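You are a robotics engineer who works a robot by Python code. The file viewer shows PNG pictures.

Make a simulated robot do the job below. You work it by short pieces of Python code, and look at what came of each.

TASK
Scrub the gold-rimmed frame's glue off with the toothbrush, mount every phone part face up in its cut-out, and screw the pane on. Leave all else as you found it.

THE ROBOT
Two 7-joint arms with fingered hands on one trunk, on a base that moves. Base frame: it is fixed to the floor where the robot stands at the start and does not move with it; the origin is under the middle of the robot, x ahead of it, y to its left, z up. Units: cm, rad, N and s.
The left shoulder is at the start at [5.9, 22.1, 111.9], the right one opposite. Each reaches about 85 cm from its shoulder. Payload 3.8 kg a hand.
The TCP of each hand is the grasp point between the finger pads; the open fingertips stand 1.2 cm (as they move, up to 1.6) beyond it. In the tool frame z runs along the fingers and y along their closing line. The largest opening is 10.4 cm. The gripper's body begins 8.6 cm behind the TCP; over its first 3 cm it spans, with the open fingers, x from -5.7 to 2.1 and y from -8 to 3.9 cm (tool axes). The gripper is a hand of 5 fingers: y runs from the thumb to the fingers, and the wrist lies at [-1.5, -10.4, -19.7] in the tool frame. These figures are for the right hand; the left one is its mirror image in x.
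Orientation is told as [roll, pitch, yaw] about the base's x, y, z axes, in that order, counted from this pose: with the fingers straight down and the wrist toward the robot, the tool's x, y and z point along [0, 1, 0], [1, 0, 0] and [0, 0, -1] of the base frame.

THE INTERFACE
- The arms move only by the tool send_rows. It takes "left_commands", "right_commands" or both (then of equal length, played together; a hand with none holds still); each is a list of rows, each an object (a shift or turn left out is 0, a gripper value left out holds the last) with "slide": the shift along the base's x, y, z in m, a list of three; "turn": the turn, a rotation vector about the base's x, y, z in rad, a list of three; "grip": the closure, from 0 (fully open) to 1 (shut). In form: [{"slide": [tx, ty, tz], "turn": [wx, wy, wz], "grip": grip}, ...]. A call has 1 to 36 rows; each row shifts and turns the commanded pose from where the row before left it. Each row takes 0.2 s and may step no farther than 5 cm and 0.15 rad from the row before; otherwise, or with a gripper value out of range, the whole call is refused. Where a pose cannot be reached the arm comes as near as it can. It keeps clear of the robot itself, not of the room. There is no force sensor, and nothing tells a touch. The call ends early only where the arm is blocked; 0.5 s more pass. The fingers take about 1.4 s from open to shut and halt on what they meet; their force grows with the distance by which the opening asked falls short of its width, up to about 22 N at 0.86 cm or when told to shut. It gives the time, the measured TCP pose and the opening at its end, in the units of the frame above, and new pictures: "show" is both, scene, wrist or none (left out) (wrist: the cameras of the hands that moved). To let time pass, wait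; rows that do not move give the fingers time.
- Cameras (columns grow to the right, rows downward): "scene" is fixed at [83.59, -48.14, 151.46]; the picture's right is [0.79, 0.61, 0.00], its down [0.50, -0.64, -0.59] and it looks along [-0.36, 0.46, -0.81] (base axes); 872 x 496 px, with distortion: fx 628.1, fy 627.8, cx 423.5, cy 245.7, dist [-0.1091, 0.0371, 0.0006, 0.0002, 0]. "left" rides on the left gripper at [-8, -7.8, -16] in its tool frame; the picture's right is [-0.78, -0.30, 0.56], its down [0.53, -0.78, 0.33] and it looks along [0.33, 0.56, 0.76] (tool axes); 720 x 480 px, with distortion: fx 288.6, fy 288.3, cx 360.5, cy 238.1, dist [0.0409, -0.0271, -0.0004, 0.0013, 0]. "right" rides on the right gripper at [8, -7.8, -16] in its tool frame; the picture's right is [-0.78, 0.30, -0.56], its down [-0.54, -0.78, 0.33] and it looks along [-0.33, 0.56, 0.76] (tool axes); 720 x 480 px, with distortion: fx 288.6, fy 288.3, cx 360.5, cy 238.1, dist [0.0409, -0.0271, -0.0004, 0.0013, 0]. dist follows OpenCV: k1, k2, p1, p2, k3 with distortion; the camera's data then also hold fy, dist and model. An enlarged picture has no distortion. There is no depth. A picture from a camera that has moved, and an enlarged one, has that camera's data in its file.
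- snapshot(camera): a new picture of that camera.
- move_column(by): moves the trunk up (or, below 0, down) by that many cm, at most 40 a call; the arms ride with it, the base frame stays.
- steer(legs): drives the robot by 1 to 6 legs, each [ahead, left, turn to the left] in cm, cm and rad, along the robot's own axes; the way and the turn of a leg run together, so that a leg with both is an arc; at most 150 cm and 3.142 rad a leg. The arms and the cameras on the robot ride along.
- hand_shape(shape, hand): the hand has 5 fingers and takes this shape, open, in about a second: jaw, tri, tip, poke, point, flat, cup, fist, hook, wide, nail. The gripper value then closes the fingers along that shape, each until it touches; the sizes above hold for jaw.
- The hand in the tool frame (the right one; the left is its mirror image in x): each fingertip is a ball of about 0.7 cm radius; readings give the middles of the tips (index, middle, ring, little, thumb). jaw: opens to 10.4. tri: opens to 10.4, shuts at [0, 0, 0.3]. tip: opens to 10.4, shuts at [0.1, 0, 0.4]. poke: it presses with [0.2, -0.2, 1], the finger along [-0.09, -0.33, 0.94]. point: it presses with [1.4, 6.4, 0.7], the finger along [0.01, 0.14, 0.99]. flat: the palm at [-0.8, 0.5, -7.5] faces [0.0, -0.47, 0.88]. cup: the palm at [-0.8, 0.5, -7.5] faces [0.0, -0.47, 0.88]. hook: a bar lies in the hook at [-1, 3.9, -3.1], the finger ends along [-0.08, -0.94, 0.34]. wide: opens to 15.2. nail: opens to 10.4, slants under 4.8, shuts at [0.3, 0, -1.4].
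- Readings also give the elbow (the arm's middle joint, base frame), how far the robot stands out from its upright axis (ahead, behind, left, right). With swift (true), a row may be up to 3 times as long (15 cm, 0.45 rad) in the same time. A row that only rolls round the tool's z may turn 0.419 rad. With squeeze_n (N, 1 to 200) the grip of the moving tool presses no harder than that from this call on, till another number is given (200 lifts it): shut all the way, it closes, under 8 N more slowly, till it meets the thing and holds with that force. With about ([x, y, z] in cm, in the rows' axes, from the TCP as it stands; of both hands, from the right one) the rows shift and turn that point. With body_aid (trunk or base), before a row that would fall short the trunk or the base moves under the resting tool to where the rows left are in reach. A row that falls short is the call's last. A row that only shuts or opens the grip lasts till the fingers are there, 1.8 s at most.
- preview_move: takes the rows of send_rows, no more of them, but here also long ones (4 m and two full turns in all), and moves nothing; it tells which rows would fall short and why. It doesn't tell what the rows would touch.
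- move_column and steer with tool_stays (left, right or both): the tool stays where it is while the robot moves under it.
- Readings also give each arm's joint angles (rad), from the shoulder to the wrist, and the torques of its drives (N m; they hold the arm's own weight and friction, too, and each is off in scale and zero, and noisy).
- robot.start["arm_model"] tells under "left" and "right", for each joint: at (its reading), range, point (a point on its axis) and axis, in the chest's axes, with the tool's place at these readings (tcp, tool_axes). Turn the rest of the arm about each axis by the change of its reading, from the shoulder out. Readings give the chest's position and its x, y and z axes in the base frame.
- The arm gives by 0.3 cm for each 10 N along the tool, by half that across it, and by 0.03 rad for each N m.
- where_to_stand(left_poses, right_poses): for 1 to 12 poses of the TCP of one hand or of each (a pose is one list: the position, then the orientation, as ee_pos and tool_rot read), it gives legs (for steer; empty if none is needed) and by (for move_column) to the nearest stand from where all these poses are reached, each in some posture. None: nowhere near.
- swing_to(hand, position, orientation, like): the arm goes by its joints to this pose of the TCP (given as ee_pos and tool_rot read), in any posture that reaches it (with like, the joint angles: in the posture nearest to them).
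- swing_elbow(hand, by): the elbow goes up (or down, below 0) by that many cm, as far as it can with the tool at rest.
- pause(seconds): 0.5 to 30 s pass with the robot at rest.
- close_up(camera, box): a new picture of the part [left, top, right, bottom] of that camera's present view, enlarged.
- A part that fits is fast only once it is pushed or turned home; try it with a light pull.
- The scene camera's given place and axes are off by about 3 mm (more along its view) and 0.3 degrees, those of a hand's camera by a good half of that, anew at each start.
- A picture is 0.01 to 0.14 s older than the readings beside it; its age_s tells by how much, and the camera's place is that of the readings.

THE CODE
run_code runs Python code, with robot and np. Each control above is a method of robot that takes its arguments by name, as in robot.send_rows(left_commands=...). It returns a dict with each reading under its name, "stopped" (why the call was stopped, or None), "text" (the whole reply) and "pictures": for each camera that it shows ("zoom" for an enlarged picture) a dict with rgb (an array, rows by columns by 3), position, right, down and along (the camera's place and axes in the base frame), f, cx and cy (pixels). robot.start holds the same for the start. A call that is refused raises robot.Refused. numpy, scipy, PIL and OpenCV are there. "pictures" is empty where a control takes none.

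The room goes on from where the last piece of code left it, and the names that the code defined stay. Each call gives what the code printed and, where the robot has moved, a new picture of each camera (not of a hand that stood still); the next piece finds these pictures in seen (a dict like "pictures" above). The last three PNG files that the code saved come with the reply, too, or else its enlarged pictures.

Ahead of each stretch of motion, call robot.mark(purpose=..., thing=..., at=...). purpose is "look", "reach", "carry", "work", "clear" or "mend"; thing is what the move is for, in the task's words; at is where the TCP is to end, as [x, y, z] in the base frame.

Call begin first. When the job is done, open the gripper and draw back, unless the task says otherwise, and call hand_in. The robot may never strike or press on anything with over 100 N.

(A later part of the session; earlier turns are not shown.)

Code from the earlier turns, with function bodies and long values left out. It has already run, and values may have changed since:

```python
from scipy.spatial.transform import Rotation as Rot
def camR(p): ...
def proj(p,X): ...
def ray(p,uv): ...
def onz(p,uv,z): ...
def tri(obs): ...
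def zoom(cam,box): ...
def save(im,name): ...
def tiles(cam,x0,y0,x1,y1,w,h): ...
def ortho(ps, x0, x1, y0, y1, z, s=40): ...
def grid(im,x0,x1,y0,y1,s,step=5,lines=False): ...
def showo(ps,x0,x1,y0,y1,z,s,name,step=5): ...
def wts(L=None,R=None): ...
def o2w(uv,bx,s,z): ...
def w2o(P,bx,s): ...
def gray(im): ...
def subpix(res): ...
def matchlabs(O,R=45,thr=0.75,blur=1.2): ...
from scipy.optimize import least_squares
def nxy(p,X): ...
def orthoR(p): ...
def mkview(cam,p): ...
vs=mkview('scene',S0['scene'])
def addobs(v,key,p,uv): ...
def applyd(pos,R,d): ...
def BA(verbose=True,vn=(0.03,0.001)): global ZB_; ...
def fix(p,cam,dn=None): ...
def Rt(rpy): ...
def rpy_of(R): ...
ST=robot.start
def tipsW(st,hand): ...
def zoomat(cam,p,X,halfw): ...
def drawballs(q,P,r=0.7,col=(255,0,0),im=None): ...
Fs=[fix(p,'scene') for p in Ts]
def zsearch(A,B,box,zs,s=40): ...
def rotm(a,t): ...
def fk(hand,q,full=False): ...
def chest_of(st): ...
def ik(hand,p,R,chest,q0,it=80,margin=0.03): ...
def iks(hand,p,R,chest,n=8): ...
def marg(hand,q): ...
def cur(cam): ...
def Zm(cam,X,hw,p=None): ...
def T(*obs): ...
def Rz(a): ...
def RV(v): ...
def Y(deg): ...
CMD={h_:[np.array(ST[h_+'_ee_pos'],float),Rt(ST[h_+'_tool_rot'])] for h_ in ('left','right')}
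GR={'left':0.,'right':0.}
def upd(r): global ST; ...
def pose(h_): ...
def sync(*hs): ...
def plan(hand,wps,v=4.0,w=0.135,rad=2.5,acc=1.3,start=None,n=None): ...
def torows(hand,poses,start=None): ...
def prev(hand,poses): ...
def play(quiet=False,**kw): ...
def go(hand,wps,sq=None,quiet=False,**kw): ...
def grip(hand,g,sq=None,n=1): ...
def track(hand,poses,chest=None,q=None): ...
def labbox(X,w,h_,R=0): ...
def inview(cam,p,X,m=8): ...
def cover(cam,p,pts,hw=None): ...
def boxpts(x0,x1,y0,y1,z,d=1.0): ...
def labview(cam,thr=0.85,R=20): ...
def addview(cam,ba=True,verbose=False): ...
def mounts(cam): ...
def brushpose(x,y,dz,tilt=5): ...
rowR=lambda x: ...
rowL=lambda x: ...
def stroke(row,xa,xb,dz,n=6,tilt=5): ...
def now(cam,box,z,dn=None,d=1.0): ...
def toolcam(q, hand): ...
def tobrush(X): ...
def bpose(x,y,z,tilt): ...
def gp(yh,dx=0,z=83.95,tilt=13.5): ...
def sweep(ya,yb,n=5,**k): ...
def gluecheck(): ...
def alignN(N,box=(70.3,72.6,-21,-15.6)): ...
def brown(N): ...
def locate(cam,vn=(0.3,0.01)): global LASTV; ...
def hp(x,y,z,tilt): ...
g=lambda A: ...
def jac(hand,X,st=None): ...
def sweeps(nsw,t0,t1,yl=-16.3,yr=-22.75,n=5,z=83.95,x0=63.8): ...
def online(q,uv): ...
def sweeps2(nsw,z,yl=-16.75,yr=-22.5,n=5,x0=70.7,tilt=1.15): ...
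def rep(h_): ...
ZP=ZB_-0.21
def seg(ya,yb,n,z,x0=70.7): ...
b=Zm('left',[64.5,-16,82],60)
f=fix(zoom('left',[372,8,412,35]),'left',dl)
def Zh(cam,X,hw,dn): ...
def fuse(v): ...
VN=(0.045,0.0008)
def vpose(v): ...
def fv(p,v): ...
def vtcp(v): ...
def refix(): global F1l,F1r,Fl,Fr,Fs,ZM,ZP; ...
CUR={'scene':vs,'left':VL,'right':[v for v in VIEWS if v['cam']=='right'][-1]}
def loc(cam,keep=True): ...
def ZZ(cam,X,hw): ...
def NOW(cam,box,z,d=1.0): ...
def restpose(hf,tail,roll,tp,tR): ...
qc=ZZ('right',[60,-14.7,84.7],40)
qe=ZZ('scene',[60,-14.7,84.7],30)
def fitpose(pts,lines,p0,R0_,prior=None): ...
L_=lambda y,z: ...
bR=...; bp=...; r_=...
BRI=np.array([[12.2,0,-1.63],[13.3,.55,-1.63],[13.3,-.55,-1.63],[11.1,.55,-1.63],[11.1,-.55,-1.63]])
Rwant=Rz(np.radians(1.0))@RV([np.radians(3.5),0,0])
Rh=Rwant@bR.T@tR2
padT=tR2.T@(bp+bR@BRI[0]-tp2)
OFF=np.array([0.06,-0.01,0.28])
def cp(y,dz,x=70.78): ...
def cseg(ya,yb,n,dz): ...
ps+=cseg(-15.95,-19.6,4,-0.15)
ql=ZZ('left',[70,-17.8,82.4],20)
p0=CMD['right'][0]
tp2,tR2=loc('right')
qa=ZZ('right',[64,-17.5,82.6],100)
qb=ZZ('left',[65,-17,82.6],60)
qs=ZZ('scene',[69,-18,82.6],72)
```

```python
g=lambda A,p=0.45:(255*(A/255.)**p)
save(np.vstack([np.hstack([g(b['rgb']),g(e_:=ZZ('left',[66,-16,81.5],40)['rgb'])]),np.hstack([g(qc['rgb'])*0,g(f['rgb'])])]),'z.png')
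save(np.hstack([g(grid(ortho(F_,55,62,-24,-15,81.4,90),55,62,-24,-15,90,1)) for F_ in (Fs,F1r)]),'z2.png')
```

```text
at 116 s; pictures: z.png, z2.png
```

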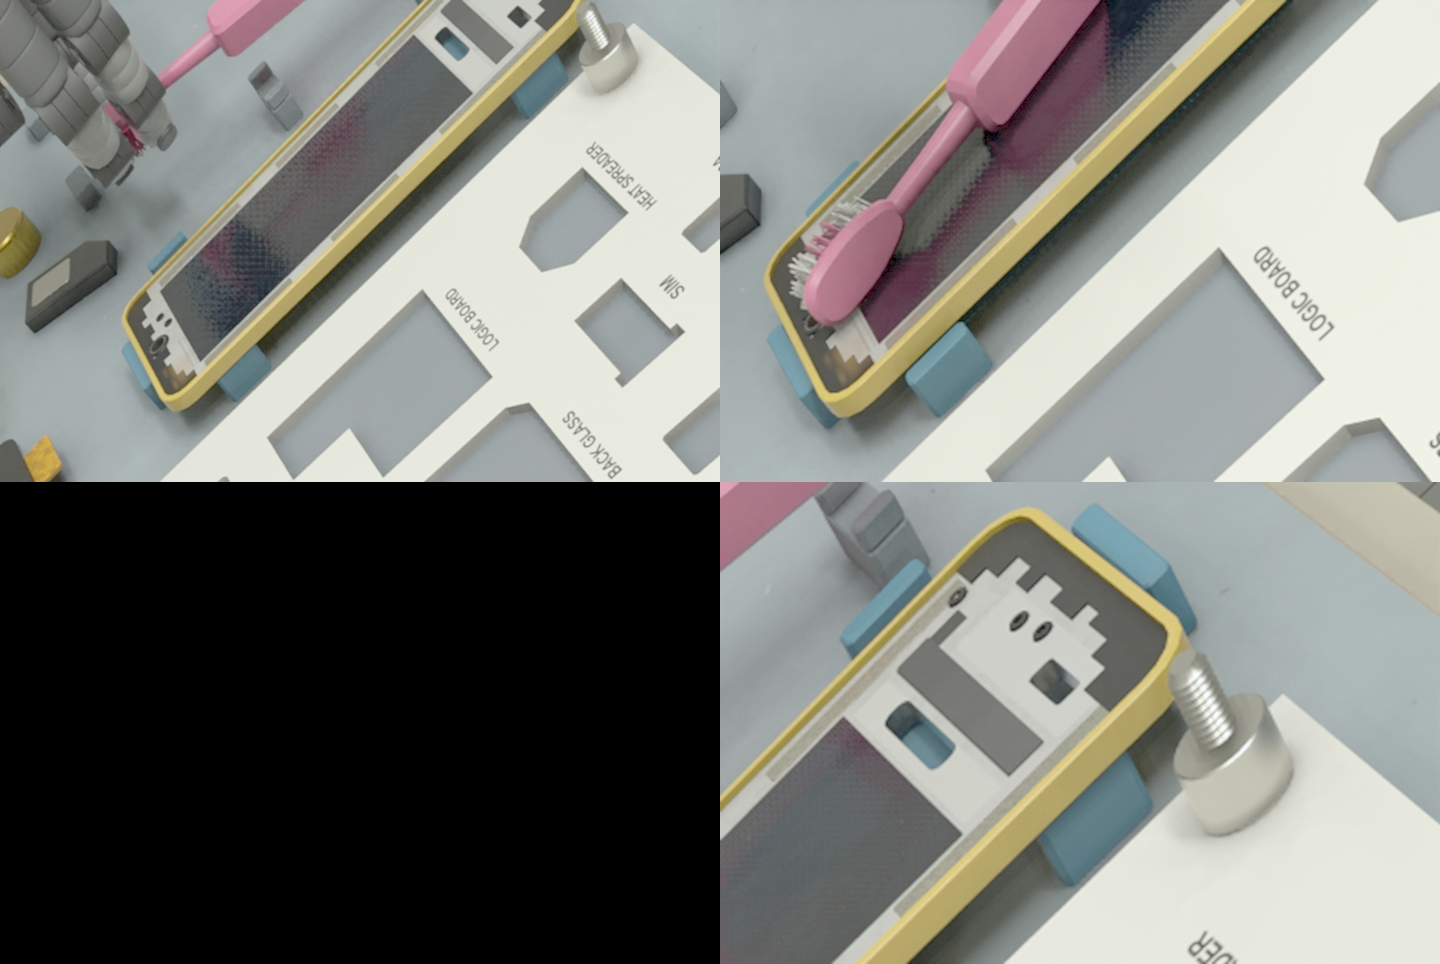

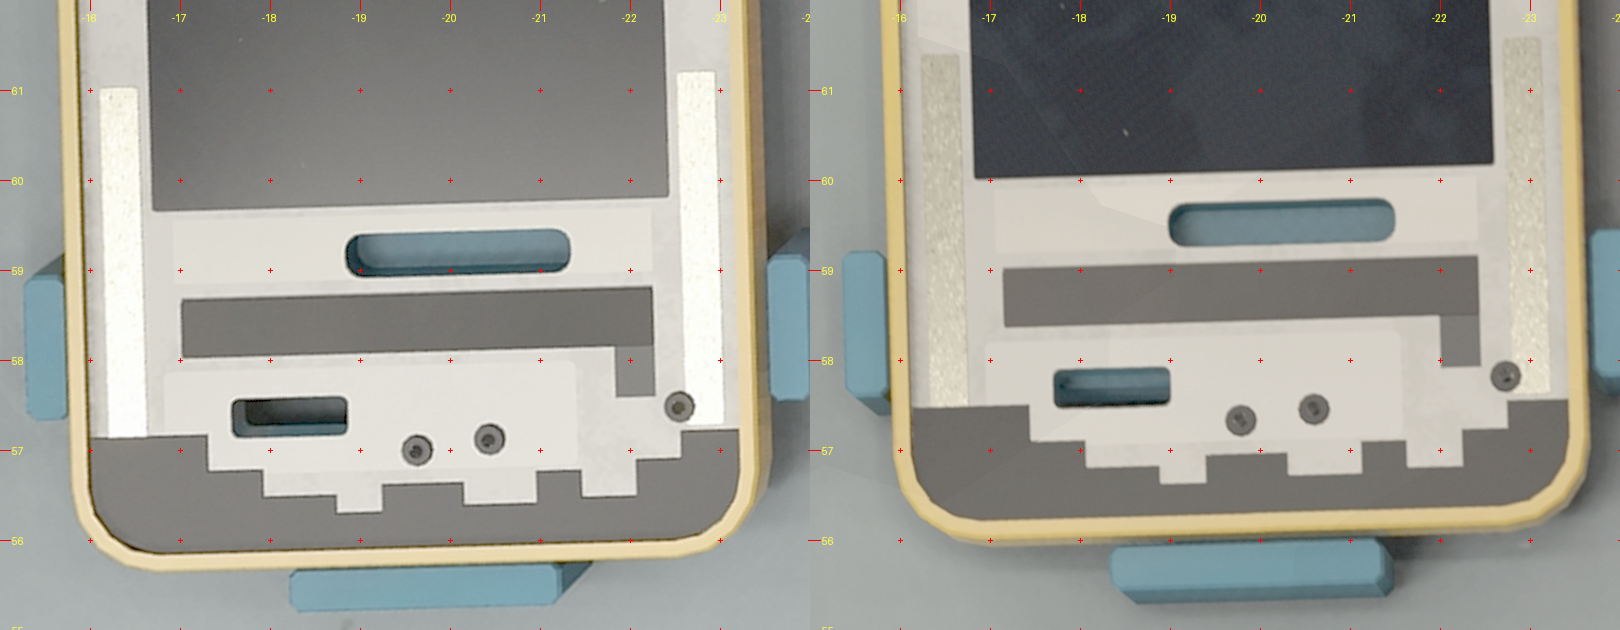

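```python
qa=ZZ('right',[62.5,-21.5,83],85);qb=ZZ('left',[63,-21,83],50);qs=ZZ('scene',[66,-20,82.6],60)
save(qa['rgb'],'z.png');save(qb['rgb'],'z2.png');save(qs['rgb'],'o2.png')
ch=chest_of(ST)
for nm,p,R in (('start',[62.5,-21.3,83],Y(-71)),('start-15',[62.5,-21.3,83],Rz(np.radians(19))@RV([np.radians(15),0,0])@Y(-90)),('end',[61.3,-26.7,82.8],Rz(np.radians(1.3))@RV([np.radians(65),0,0])@Y(-90))):
    S=iks('right',p,R,ch,20);print(nm,len(S),sorted([(round(marg('right',q),2),q.round(2).tolist()) for q in S])[-2:])
ps=plan('right',[([62.5,-21.3,90],Y(10),0.75),([62.5,-21.3,87],Y(-71),0.75),([62.5,-21.3,83],Y(-71),0.75),([62.5,-21.3,87],None),([61.3,-26.7,87],Rz(np.radians(1.3))@RV([np.radians(65),0,0])@Y(-90)),([61.3,-26.7,82.8],None)])
print(len(ps),prev('right',ps))
```

```text
start 10 [(np.float64(0.08), [1.57, 0.81, -1.65, 2.0, -2.19, 1.93, -0.74]), (np.float64(0.33), [2.1, 0.65, -2.24, 2.0, 1.28, -1.58, 2.57])]
start-15 9 [(np.float64(0.09), [1.16, 0.88, -1.12, 1.99, -2.22, 1.92, -0.98]), (np.float64(0.31), [2.15, 0.8, -2.25, 1.99, 1.4, -1.39, 2.39])]
end 14 [(np.float64(0.55), [1.85, 1.35, -2.02, 1.76, -1.1, 1.09, -1.39]), (np.float64(0.69), [1.73, 1.36, -1.87, 1.76, 2.01, -1.11, 1.77])]
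35 every row is in reach
at 116 s; pictures: scene, z.png, z2.png, o2.png
```

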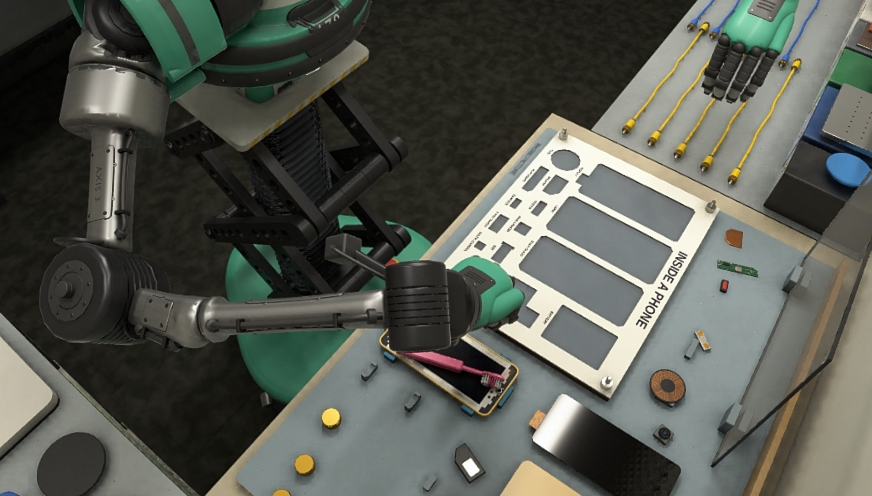

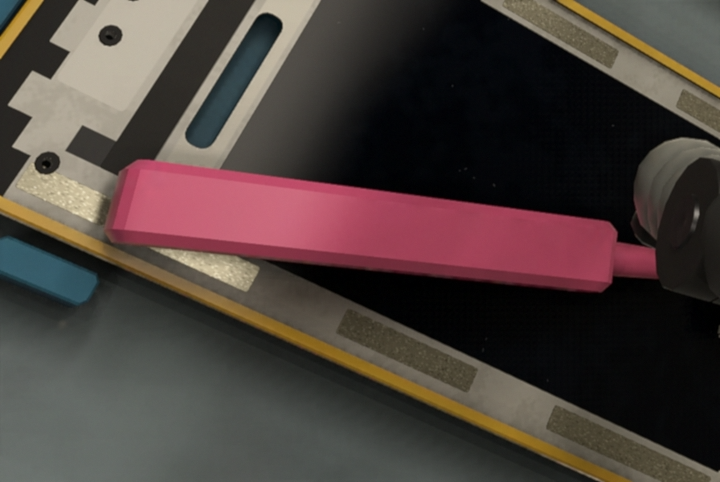

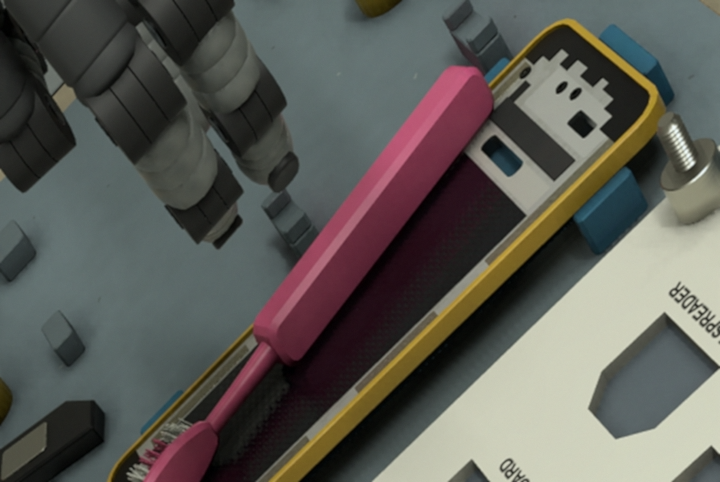

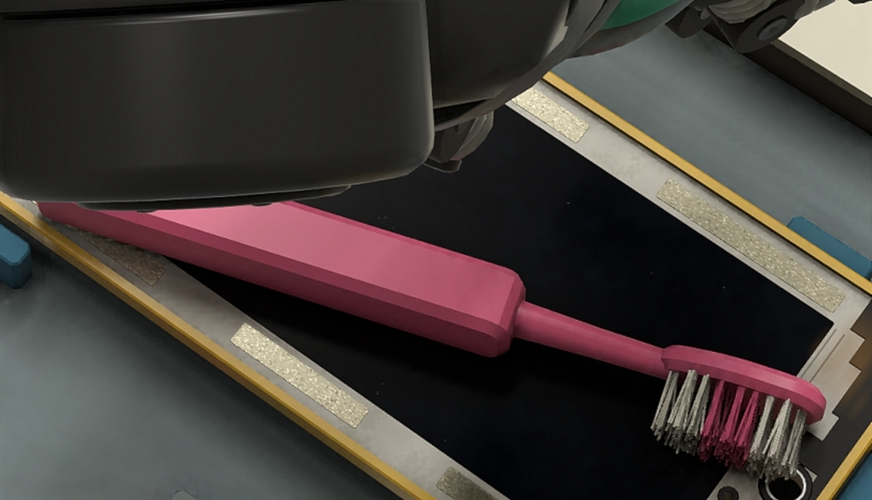

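```python
hfS,e=tri([(qa,(611,257)),(qs,(509,291))]);print(hfS,e)
tS=onz(qa,(129,199),ZP+1.28)[0];hfS=onz(qa,(611,257),ZP+1.28)[0];print(tS,hfS)
u=(hfS-tS)/np.linalg.norm(hfS-tS);yawB=np.arctan2(u[1],u[0]);print(np.degrees(yawB))
gG=tS+1.95*u;gG[2]=83.28
RG=Rz(yawB)@RV([np.radians(-5),0,0])@Y(-90)
robot.mark(purpose='mend',thing='toothbrush',at=gG.tolist())
ps=plan('right',[([62.5,-20,88.5],Y(10),0.75),(gG+[0,0,4.2],RG,0.75),(gG+[0,0,2.2],RG,0.75,1.2)]);print(len(ps),prev('right',ps))
play(right=ps)
tp2,tR2=loc('right')
N=NOW('right',(57,72,-24,-17),83.27);NS=NOW('scene',(57,72,-24,-17),83.27)
save(np.hstack([grid(ortho(F_,55,73,-25,-15,83.27,45),55,73,-25,-15,45,1) for F_ in (NS,N)]),'o2.png');print(gG)
```

```text
[ 66.51425734 -20.10908666  83.49240777] [0.07427914987563, 0.07427914987562731]
[ 58.9197005  -22.73571202  83.27259418] [ 66.58510435 -20.12429788  83.27259418]
18.81271119157683
25 every row is in reach
right t 121.1 pos [ 60.75 -22.09  85.28] err [-0.02  0.02 -0.2 ] [-0.    -0.005  0.002] open 2.75 q [ 1.77  0.79 -1.84  2.09  1.04 -1.95  2.51] elb [43.81, -41.04, 111.81] tau [14.24, -0.32, 10.09, 1.28, -0.34, -1.07, 0.09]
right no labels
  right tcp [ 60.74 -21.99  85.28] vs cmd [-0.02  0.12 -0.2 ] dn [0. 0. 0. 0. 0. 0.]
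[ 60.7655271 -22.1068844  83.28     ]
at 121 s; pictures: scene, right, o2.png
```

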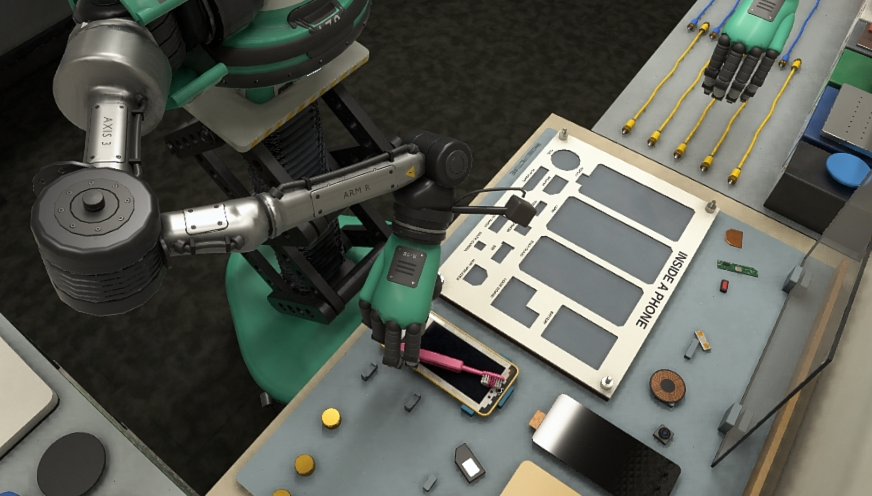

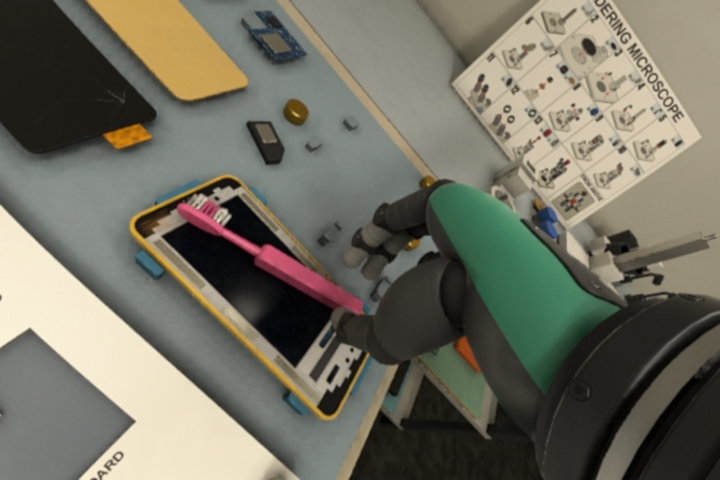

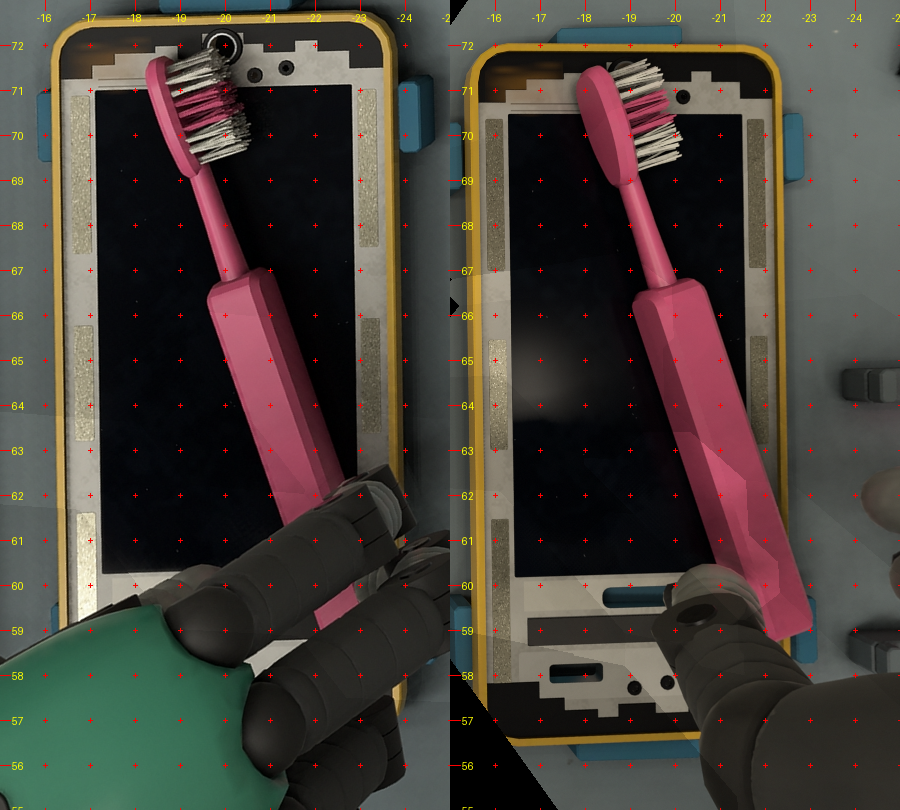

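```python
go('right',[(gG+[0.02,-0.05,0.22],RG,0.75,0.8)])
grip('right',1.0,sq=12,n=2)
tpg,tRg=pose('right')
Rb_s=Rz(yawB)@RV([-np.pi/2,0,0]);c_s=np.r_[gG[:2],ZP+0.64]
Rb_e=Rz(np.radians(1.3))@RV([0,np.radians(-2),0])@RV([np.radians(-27),0,0]);c_e=np.array([54.1,-21.25,82.88])
dR=Rb_e@Rb_s.T;Re=dR@RG;pe=c_e+dR@(tpg-c_s);print(pe)
robot.mark(purpose='mend',thing='toothbrush',at=pe.tolist())
p0=CMD['right'][0]
ps=plan('right',[(p0+[0,0,2.5],None,1,1.0),(pe+[0.5,0,3.2],Re,1,2.5),(pe+[0,0,1.2],Re,1,1)],rad=1);print(len(ps),prev('right',ps))
play(right=ps)
tp2,tR2=loc('right');print(ST['right_fingertips'])
qa=ZZ('right',[58.5,-21,83.5],130);qb=ZZ('left',[58.5,-21,83.5],45);qs=ZZ('scene',[60,-21,83.5],72)
save(qa['rgb'],'z.png');save(qb['rgb'],'z2.png');save(qs['rgb'],'o2.png')
```

```text
right t 121.9 pos [ 60.63 -21.97  83.6 ] err [-0.16  0.19  0.1 ] [-0.    -0.007  0.001] open 2.79 q [ 1.79  0.77 -1.92  2.08  1.04 -1.89  2.55] elb [44.26, -40.48, 112.17] tau [12.28, -0.41, 7.64, 0.7, -0.08, -0.36, -0.08]
right t 123.6 pos [ 60.76 -22.03  83.65] err [-0.03  0.13  0.15] [ 0.001 -0.007  0.001] open 0.61 q [ 1.79  0.77 -1.92  2.08  1.04 -1.89  2.55] elb [44.26, -40.48, 112.17] tau [12.94, -0.65, 7.73, 1.08, -0.04, -0.76, -0.04]
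tips [[0.91, 0.83, 0.41], [-0.91, 0.85, 0.32], [-2.52, -0.7, -5.81], [-3.58, -0.79, -6.46], [0.01, -1.46, 0.26]]
[ 54.12090949 -22.12241612  83.40868635]
15 every row is in reach
right t 127.0 pos [ 54.06 -22.32  84.48] err [-0.06 -0.2  -0.13] [-0.009 -0.004 -0.002] open 0.54 q [ 1.67  1.53 -1.77  2.19  1.7  -1.12  2.12] elb [25.23, -51.26, 111.11] tau [8.63, 0.03, 9.82, 1.37, 0.34, 0.38, 0.0]
right 14 labels, mean off [-0.109  0.198  0.   ] sd [0.005 0.012 0.   ]
  right tcp [ 54.12 -22.42  84.38] vs cmd [ 0.   -0.3  -0.23] dn [ 0.034 -0.17  -0.005 -0.    -0.001 -0.   ]
[[1.04, 0.81, 0.41], [-0.76, 0.79, 0.41], [-2.47, -0.4, -6.53], [-3.69, -0.58, -7.14], [0.01, -1.46, 0.26]]
at 127 s; pictures: scene, right, z.png, z2.png, o2.png
```

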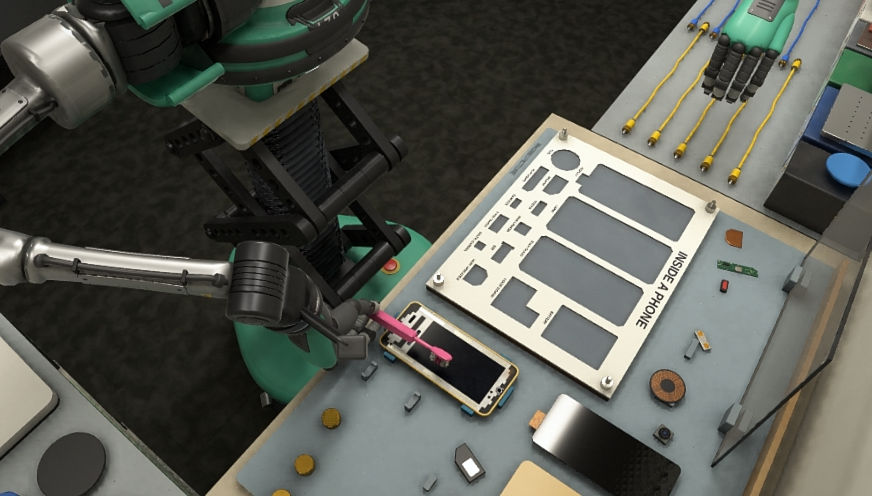

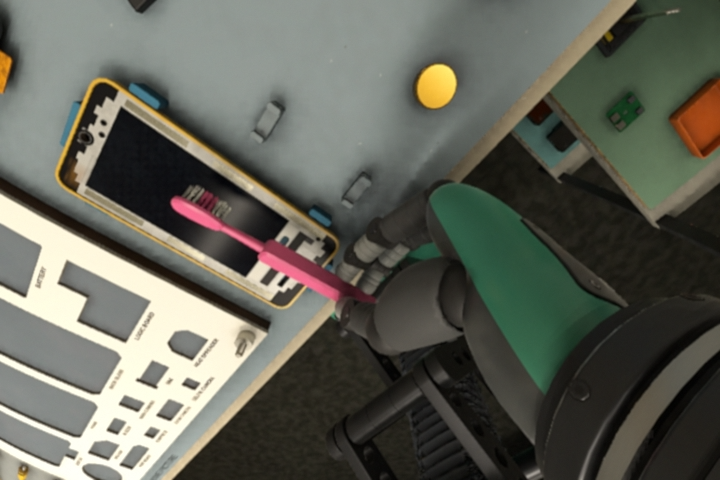

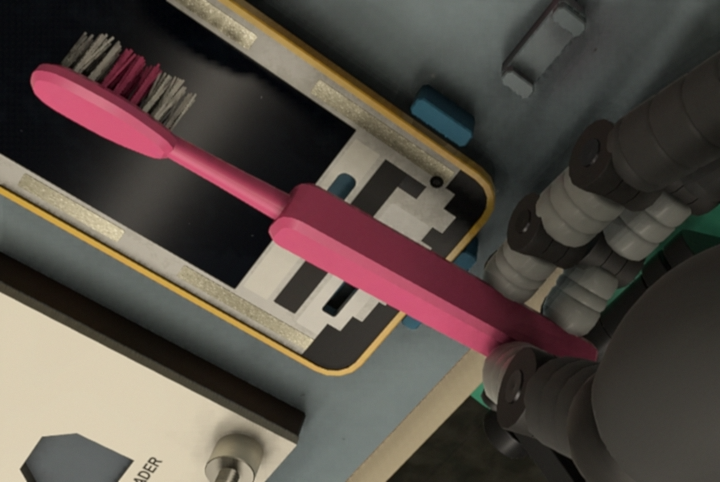

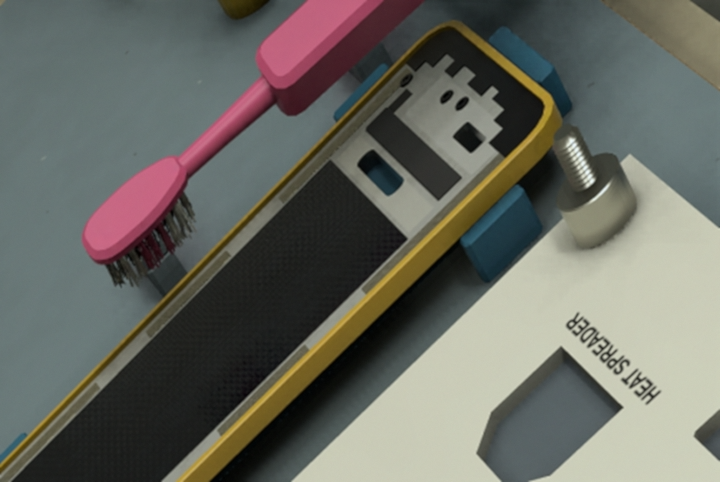

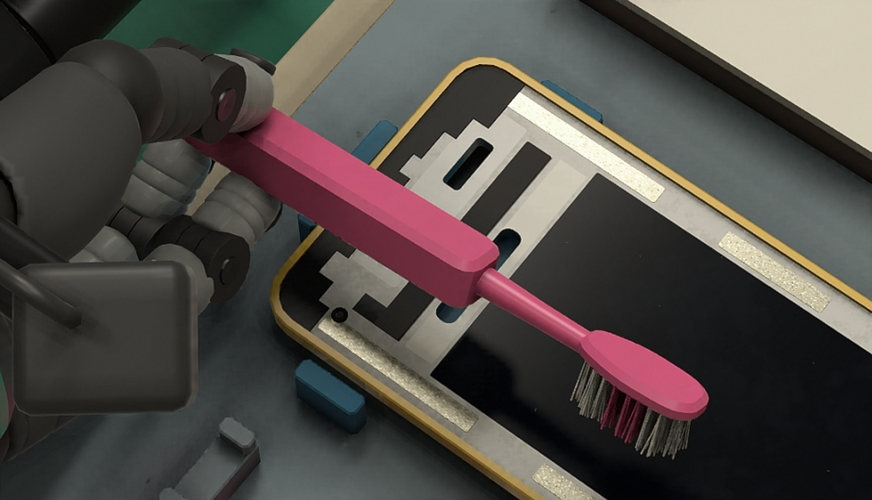

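```python
bp,bR,r_=fitpose([(qa,(273,232),(8.1,0,0)),(qs,(484,259),(8.1,0,0)),(qb,(265,58),(8.1,0,0)),(qa,(35,83),(13.28,0,-.3)),(qs,(700,405),(13.28,0,-.3)),(qb,(90,250),(13.28,0,-.3)),(qb,(175,160),(10.75,0,-.3)),(qs,(591,336),(10.75,0,-.3))],
 [(qa,(310,184))+L_(-.64,-1.06),(qa,(490,285))+L_(-.64,-1.06),(qa,(300,218))+L_(-.64,-.16),(qa,(490,325))+L_(-.64,-.16),(qs,(250,180))+L_(-.64,-1.06),(qs,(445,302))+L_(-.64,-1.06),(qs,(280,155))+L_(-.64,-.16),(qs,(455,270))+L_(-.64,-.16)],np.array([52.2,-21,84.6]),Rb_e)
print(bp.round(2),np.degrees(Rot.from_matrix(bR).as_euler('xyz')).round(1),r_.round(2))
print('pad',(bp+BRI@bR.T).round(2));print('low edge',(bp+np.array([[3.9,.49,-1.22],[8.1,.49,-1.22]])@bR.T).round(2))
print(tp2+np.array(ST['right_fingertips'])[[0,1,4]]@tR2.T)
P=tp2+np.array(ST['right_fingertips'])@tR2.T
q1=ZZ('scene',tp2,36);q2=ZZ('left',tp2,16);save(np.hstack([drawballs(q1,P[[0,1,4]])[:482],drawballs(q2,P[[0,1,4]])]),'z.png')
```

```text
[ 52.21 -21.42  84.99] [-22.7  -1.8   2.5] [ 0.03  0.03 -0.03 -0.05 -0.12  0.12  0.03  0.05 -0.08 -0.04  0.   -0.06
 -0.01  0.09 -0.04 -0.    0.02  0.11  0.05  0.07 -0.03 -0.05 -0.14 -0.05]
pad [[ 64.46 -21.5   83.86]
 [ 65.54 -20.95  83.68]
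 [ 65.58 -21.96  84.1 ]
 [ 63.35 -21.05  83.61]
 [ 63.38 -22.06  84.04]]
low edge [[ 56.14 -21.26  83.79]
 [ 60.33 -21.08  83.92]]
[[ 55.20045631 -22.4896769   83.52029436]
 [ 53.40129161 -22.51581667  83.46811112]
 [ 54.07251632 -21.41983564  85.47464619]]
at 127 s; pictures: z.png
```

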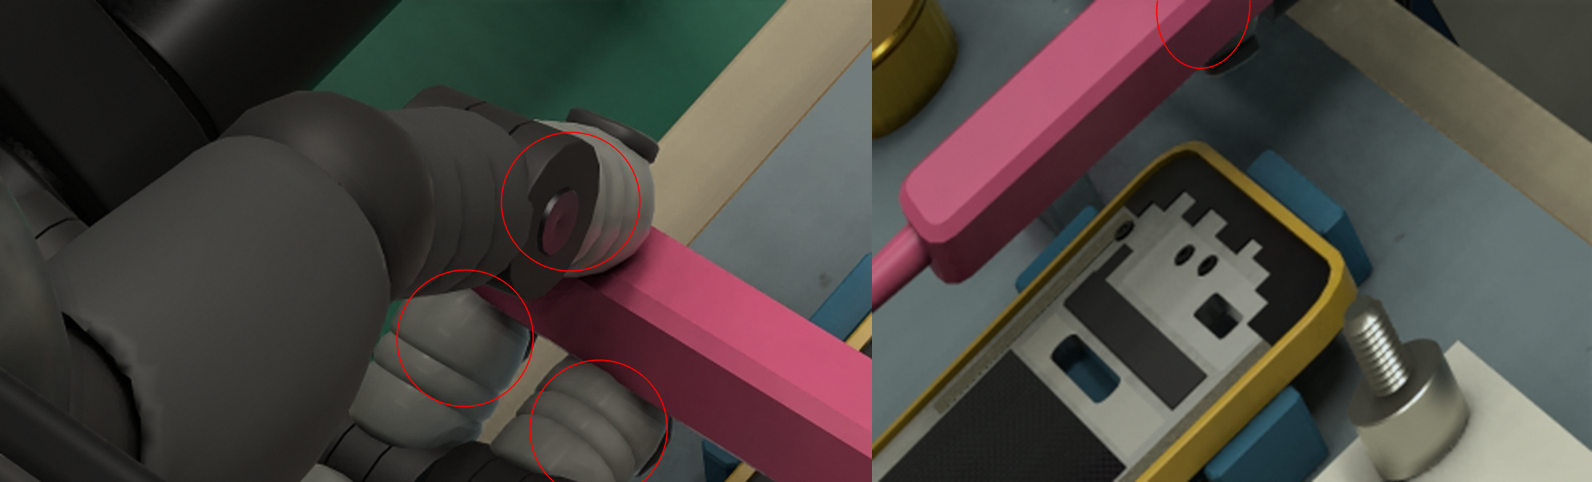

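```python
p0=CMD['right'][0]
go('right',[(p0+[0,0,-1.45],None,1,0.6)])
p1=CMD['right'][0]
play(right=[(p1+[0,0,0.0],CMD['right'][1],0.92),(p1+[0,0,0.1],CMD['right'][1],0.88),(p1+[0,-0.05,0.25],CMD['right'][1],0.84),(p1+[0,-0.1,0.3],CMD['right'][1],0.82),(p1+[0,-0.2,0.3],CMD['right'][1],0.82)],squeeze_n=200)
go('right',[(p1+[0,-2.5,0.35],None,0.82,0.6),(p1+[0,-3.5,3],None,0.77,1.5)],rad=0.7)
tp2,tR2=loc('right')
qb=ZZ('left',[58.5,-21,83.5],45);qs=ZZ('scene',[60,-21,83.5],72)
save(qb['rgb'],'z2.png');save(qs['rgb'],'o2.png')
```

```text
right t 127.9 pos [ 54.08 -22.33  83.28] err [-0.04 -0.21  0.12] [-0.015 -0.005 -0.003] open 0.47 q [ 1.65  1.52 -1.78  2.18  1.67 -1.09  2.13] elb [25.48, -51.31, 111.2] tau [6.91, -0.34, 7.1, 1.47, 0.09, -0.1, 0.08]
right t 129.6 pos [ 54.03 -22.04  83.71] err [-0.09  0.28  0.25] [-0.011 -0.012 -0.004] open 1.9 q [ 1.65  1.52 -1.78  2.19  1.68 -1.09  2.13] elb [25.71, -51.12, 111.34] tau [3.39, 1.73, 3.22, -1.35, -1.4, -2.34, 0.15]
right t 131.5 pos [ 54.19 -25.73  85.85] err [ 0.07 -0.11 -0.31] [-0.005 -0.005 -0.003] open 2.6 q [ 1.67  1.61 -1.72  2.16  1.76 -1.18  2.01] elb [23.2, -51.23, 111.23] tau [8.36, -0.31, 10.31, 1.2, 0.51, 0.19, -0.07]
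right 14 labels, mean off [0.014 0.055 0.   ] sd [0.012 0.038 0.   ]
  right tcp [ 54.1  -25.8   85.86] vs cmd [-0.02 -0.18 -0.3 ] dn [ 0.143 -0.036 -0.011 -0.001 -0.001  0.001]
at 132 s; pictures: scene, right, z2.png, o2.png
```

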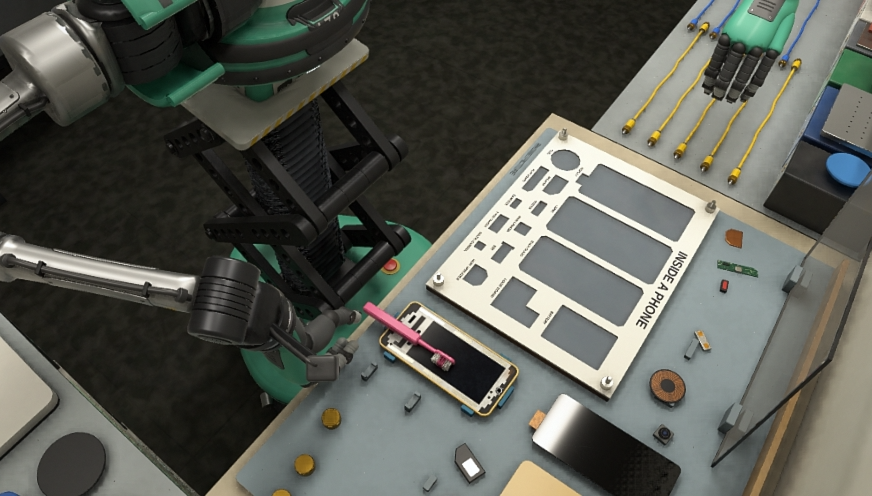

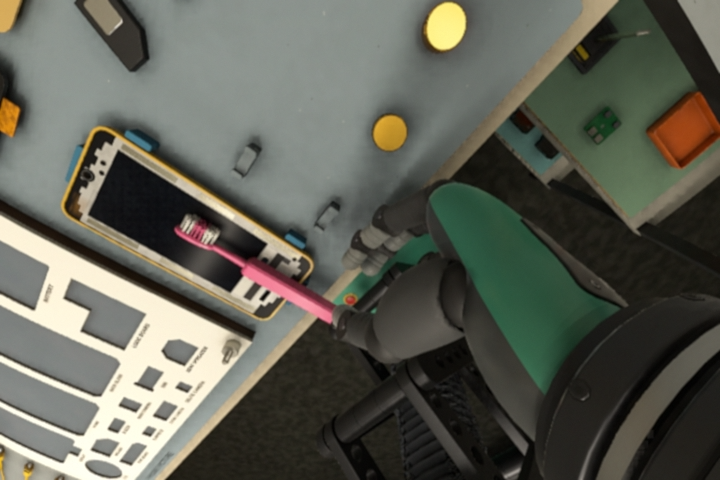

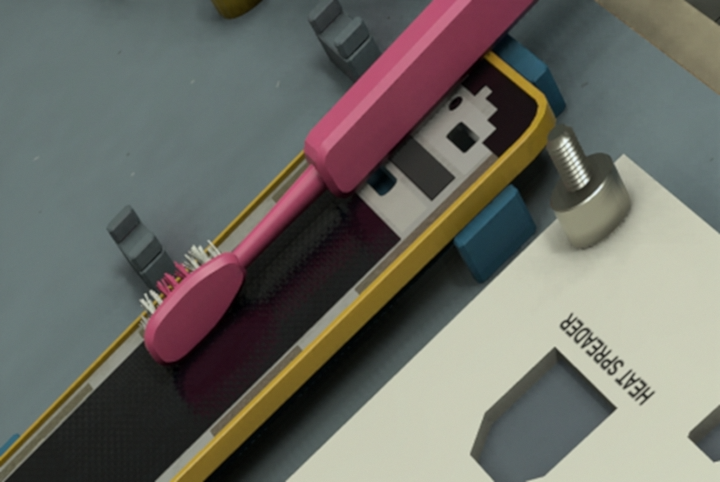

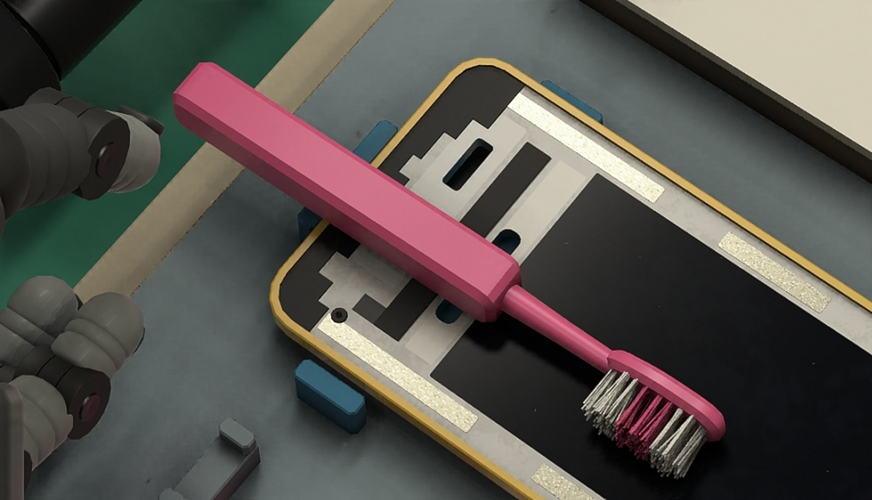

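```python
BA(vn=VN);refix()
tp2,tR2=vtcp(CUR['right']);P=tp2+np.array(ST['right_fingertips'])@tR2.T;print(tp2,ST['right_fingertips'])
q1=ZZ('scene',tp2,36);q2=ZZ('right',tp2,55)
pl,Rl=vtcp(CUR['left']);PL=pl+np.array(ST['left_fingertips'])@Rl.T
q3=ZZ('scene',pl,50);q4=ZZ('left',pl,62)
save(np.vstack([np.hstack([drawballs(q1,P[[0,1,4]])[:482],drawballs(q2,P[[0,1,4]])]),np.hstack([drawballs(q3,PL)[:482],drawballs(q4,PL)])]),'z.png')
```

```text
scene [-0.2923 -0.5555 -0.2037  0.0029 -0.0062 -0.0034] +- [0.0774 0.0691 0.0979 0.0007 0.0009 0.0007]
left [-0.024   0.119   0.2405 -0.0041 -0.      0.0009] +- [0.0484 0.0423 0.0597 0.0008 0.0008 0.0008]
right [-0.0286  0.1845  0.0814 -0.0021 -0.0016 -0.0027] +- [0.0274 0.0203 0.0537 0.0004 0.0003 0.0006]
zb 82.2936288496 0.04857418018573217 rms 0.39159858628883387
{'cFR': [82.74, -12.31, 82.29], 'cNR': [55.73, -13.08, 82.29], 'pFR': [81.51, -11.15, 83.17], 'pNR': [56.89, -11.86, 83.18], 'sFR': [81.49, -11.13, 84.29], 'sNR': [56.89, -11.85, 84.29]}
[ 54.10821954 -25.70190982  85.90623803] [[0.95, 1.88, 0.38], [-0.72, 2.23, 0.46], [-2.57, -0.67, -5.5], [-3.52, -0.77, -6.22], [0.01, -2.06, 0.32]]
at 132 s; pictures: z.png
```

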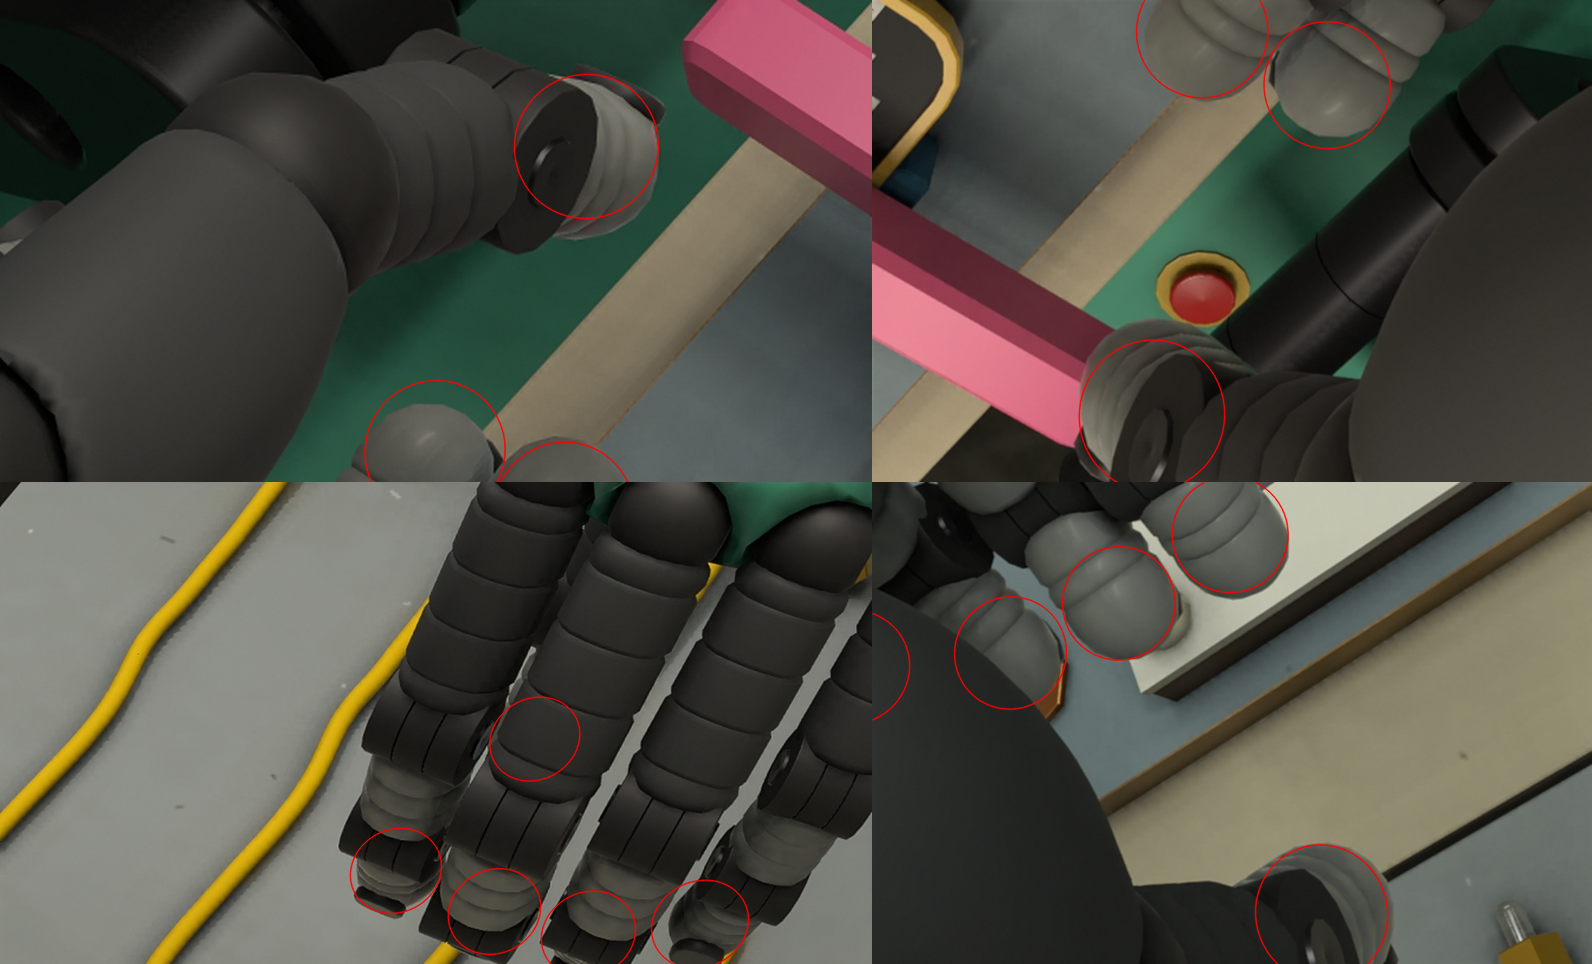

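```python
qs=fv(qs,vs)
tS=onz(qs,(192,79),83.57)[0];hfS=onz(qs,(508,265),83.36)[0];print(tS,hfS,np.linalg.norm(hfS-tS))
u=(hfS-tS)/np.linalg.norm(hfS-tS);yawB=np.arctan2(u[1],u[0]);print(np.degrees(yawB))
gG=tS+1.7*u;gG[2]=83.37
RG=Rz(yawB)@RV([0,0.025,0])@Y(-90)
Rb_s=Rz(yawB)@RV([0,0.025,0])@RV([-np.pi/2,0,0]);c_s=tS+1.7*u-[0,0,0.64]
Rb_h=RV([np.radians(-10),0,0]);c_h=np.array([59.5,-17.5,89.0])
dR=Rb_h@Rb_s.T;RH=dR@RG;pH=c_h+dR@(gG-c_s)
RL=Rb_h@Y(-90);pL=c_h+Rb_h@np.array([4.1,0,0.61])
ps=plan('right',[(gG+[0,-1,4.5],RG,0.75),(gG+[0,0,2],RG,0.75),(gG,RG,0.75),(gG+[0,0,3],RG,1),(pH,RH,1)]);print(len(ps),prev('right',ps))
pl_=plan('left',[(pL+[0,8,6],RL,0.75),(pL,RL,0.75),([65,-16.8,83.6],Y(-90),1),([62.7,-26.7,83],Y(-90),1)]);print(len(pl_),prev('left',pl_))
o=track('left',pl_);print(max(e for _,e in o),o[-1][0].round(2))
```

```text
[ 52.3055886  -20.82726611  83.57      ] [ 60.14911961 -20.07349828  83.36      ] 7.882464371060956
5.489300223953913
23 every row is in reach
20 every row is in reach
0.00015481026120605943 [ 1.2  -0.31 -1.05  0.93  1.08 -1.18 -0.58]
at 132 s; pictures: scene
```

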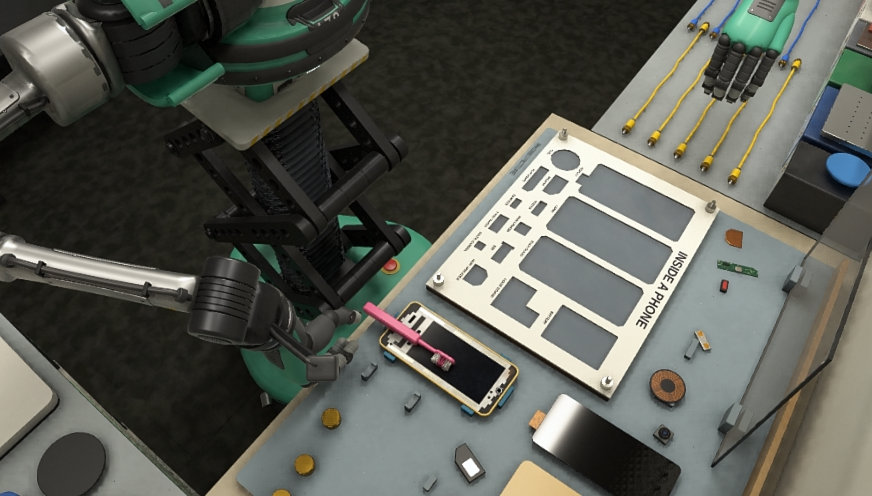

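```python
robot.mark(purpose='mend',thing='toothbrush',at=gG.tolist())
go('right',[(gG+[0,-0.8,4.5],RG,0.72),(gG+[0,0,2.2],RG,0.72,1.5),(gG+[0,0,0.2],RG,0.72,0.8)],rad=1.5)
grip('right',1.0,sq=14,n=2)
p0=CMD['right'][0]
go('right',[(p0+[0,0,3],None,1,1.2),(pH+[0,0,0.2],RH,1,2.5)],rad=1.5)
upd(robot.hand_shape(shape='tri',hand='left'));GR['left']=0
tp2,tR2=loc('right');print(ST['right_fingertips'])
qa=ZZ('right',[64,-17.5,89],130);qs=ZZ('scene',[64,-17.5,89],72)
save(qa['rgb'],'z.png');save(qs['rgb'],'o2.png')
```

```text
right t 134.8 pos [ 53.9  -20.71  83.36] err [-0.1  -0.05 -0.21] [-0.003 -0.001  0.004] open 2.92 q [ 1.92  0.75 -2.03  2.19  1.34 -1.86  2.89] elb [44.43, -40.0, 114.57] tau [13.97, -0.49, 8.77, 0.97, -0.06, -1.01, -0.04]
right t 136.3 pos [ 53.94 -20.7   83.33] err [-0.06 -0.04 -0.24] [-0.003 -0.001  0.004] open 0.59 q [ 1.92  0.75 -2.03  2.19  1.34 -1.85  2.89] elb [44.43, -40.0, 114.57] tau [14.08, -0.65, 8.74, 1.06, 0.07, -0.99, 0.02]
tips [[0.92, 0.74, 0.51], [-0.95, 0.87, 0.34], [-2.5, -0.68, -5.77], [-3.59, -0.82, -6.38], [-0.03, -1.34, 0.29]]
right t 140.0 pos [ 59.48 -18.13  89.13] err [-0.01 -0.15 -0.15] [-0.     0.001 -0.002] open 0.46 q [ 1.66  1.38 -1.76  1.94  2.2  -1.01  1.84] elb [29.59, -50.6, 111.04] tau [10.71, -0.34, 10.37, 1.0, 0.79, 0.38, -0.08]
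right 14 labels, mean off [-0.142  0.068  0.   ] sd [0.025 0.02  0.   ]
  right tcp [ 59.44 -18.08  89.08] vs cmd [-0.05 -0.1  -0.2 ] dn [-0.043 -0.022  0.055  0.001  0.    -0.   ]
[[0.87, 0.65, 0.39], [-0.99, 0.77, 0.39], [-2.59, -0.48, -6.47], [-3.74, -0.55, -7.08], [-0.03, -1.34, 0.29]]
at 141 s; pictures: scene, right, left, z.png, o2.png
```

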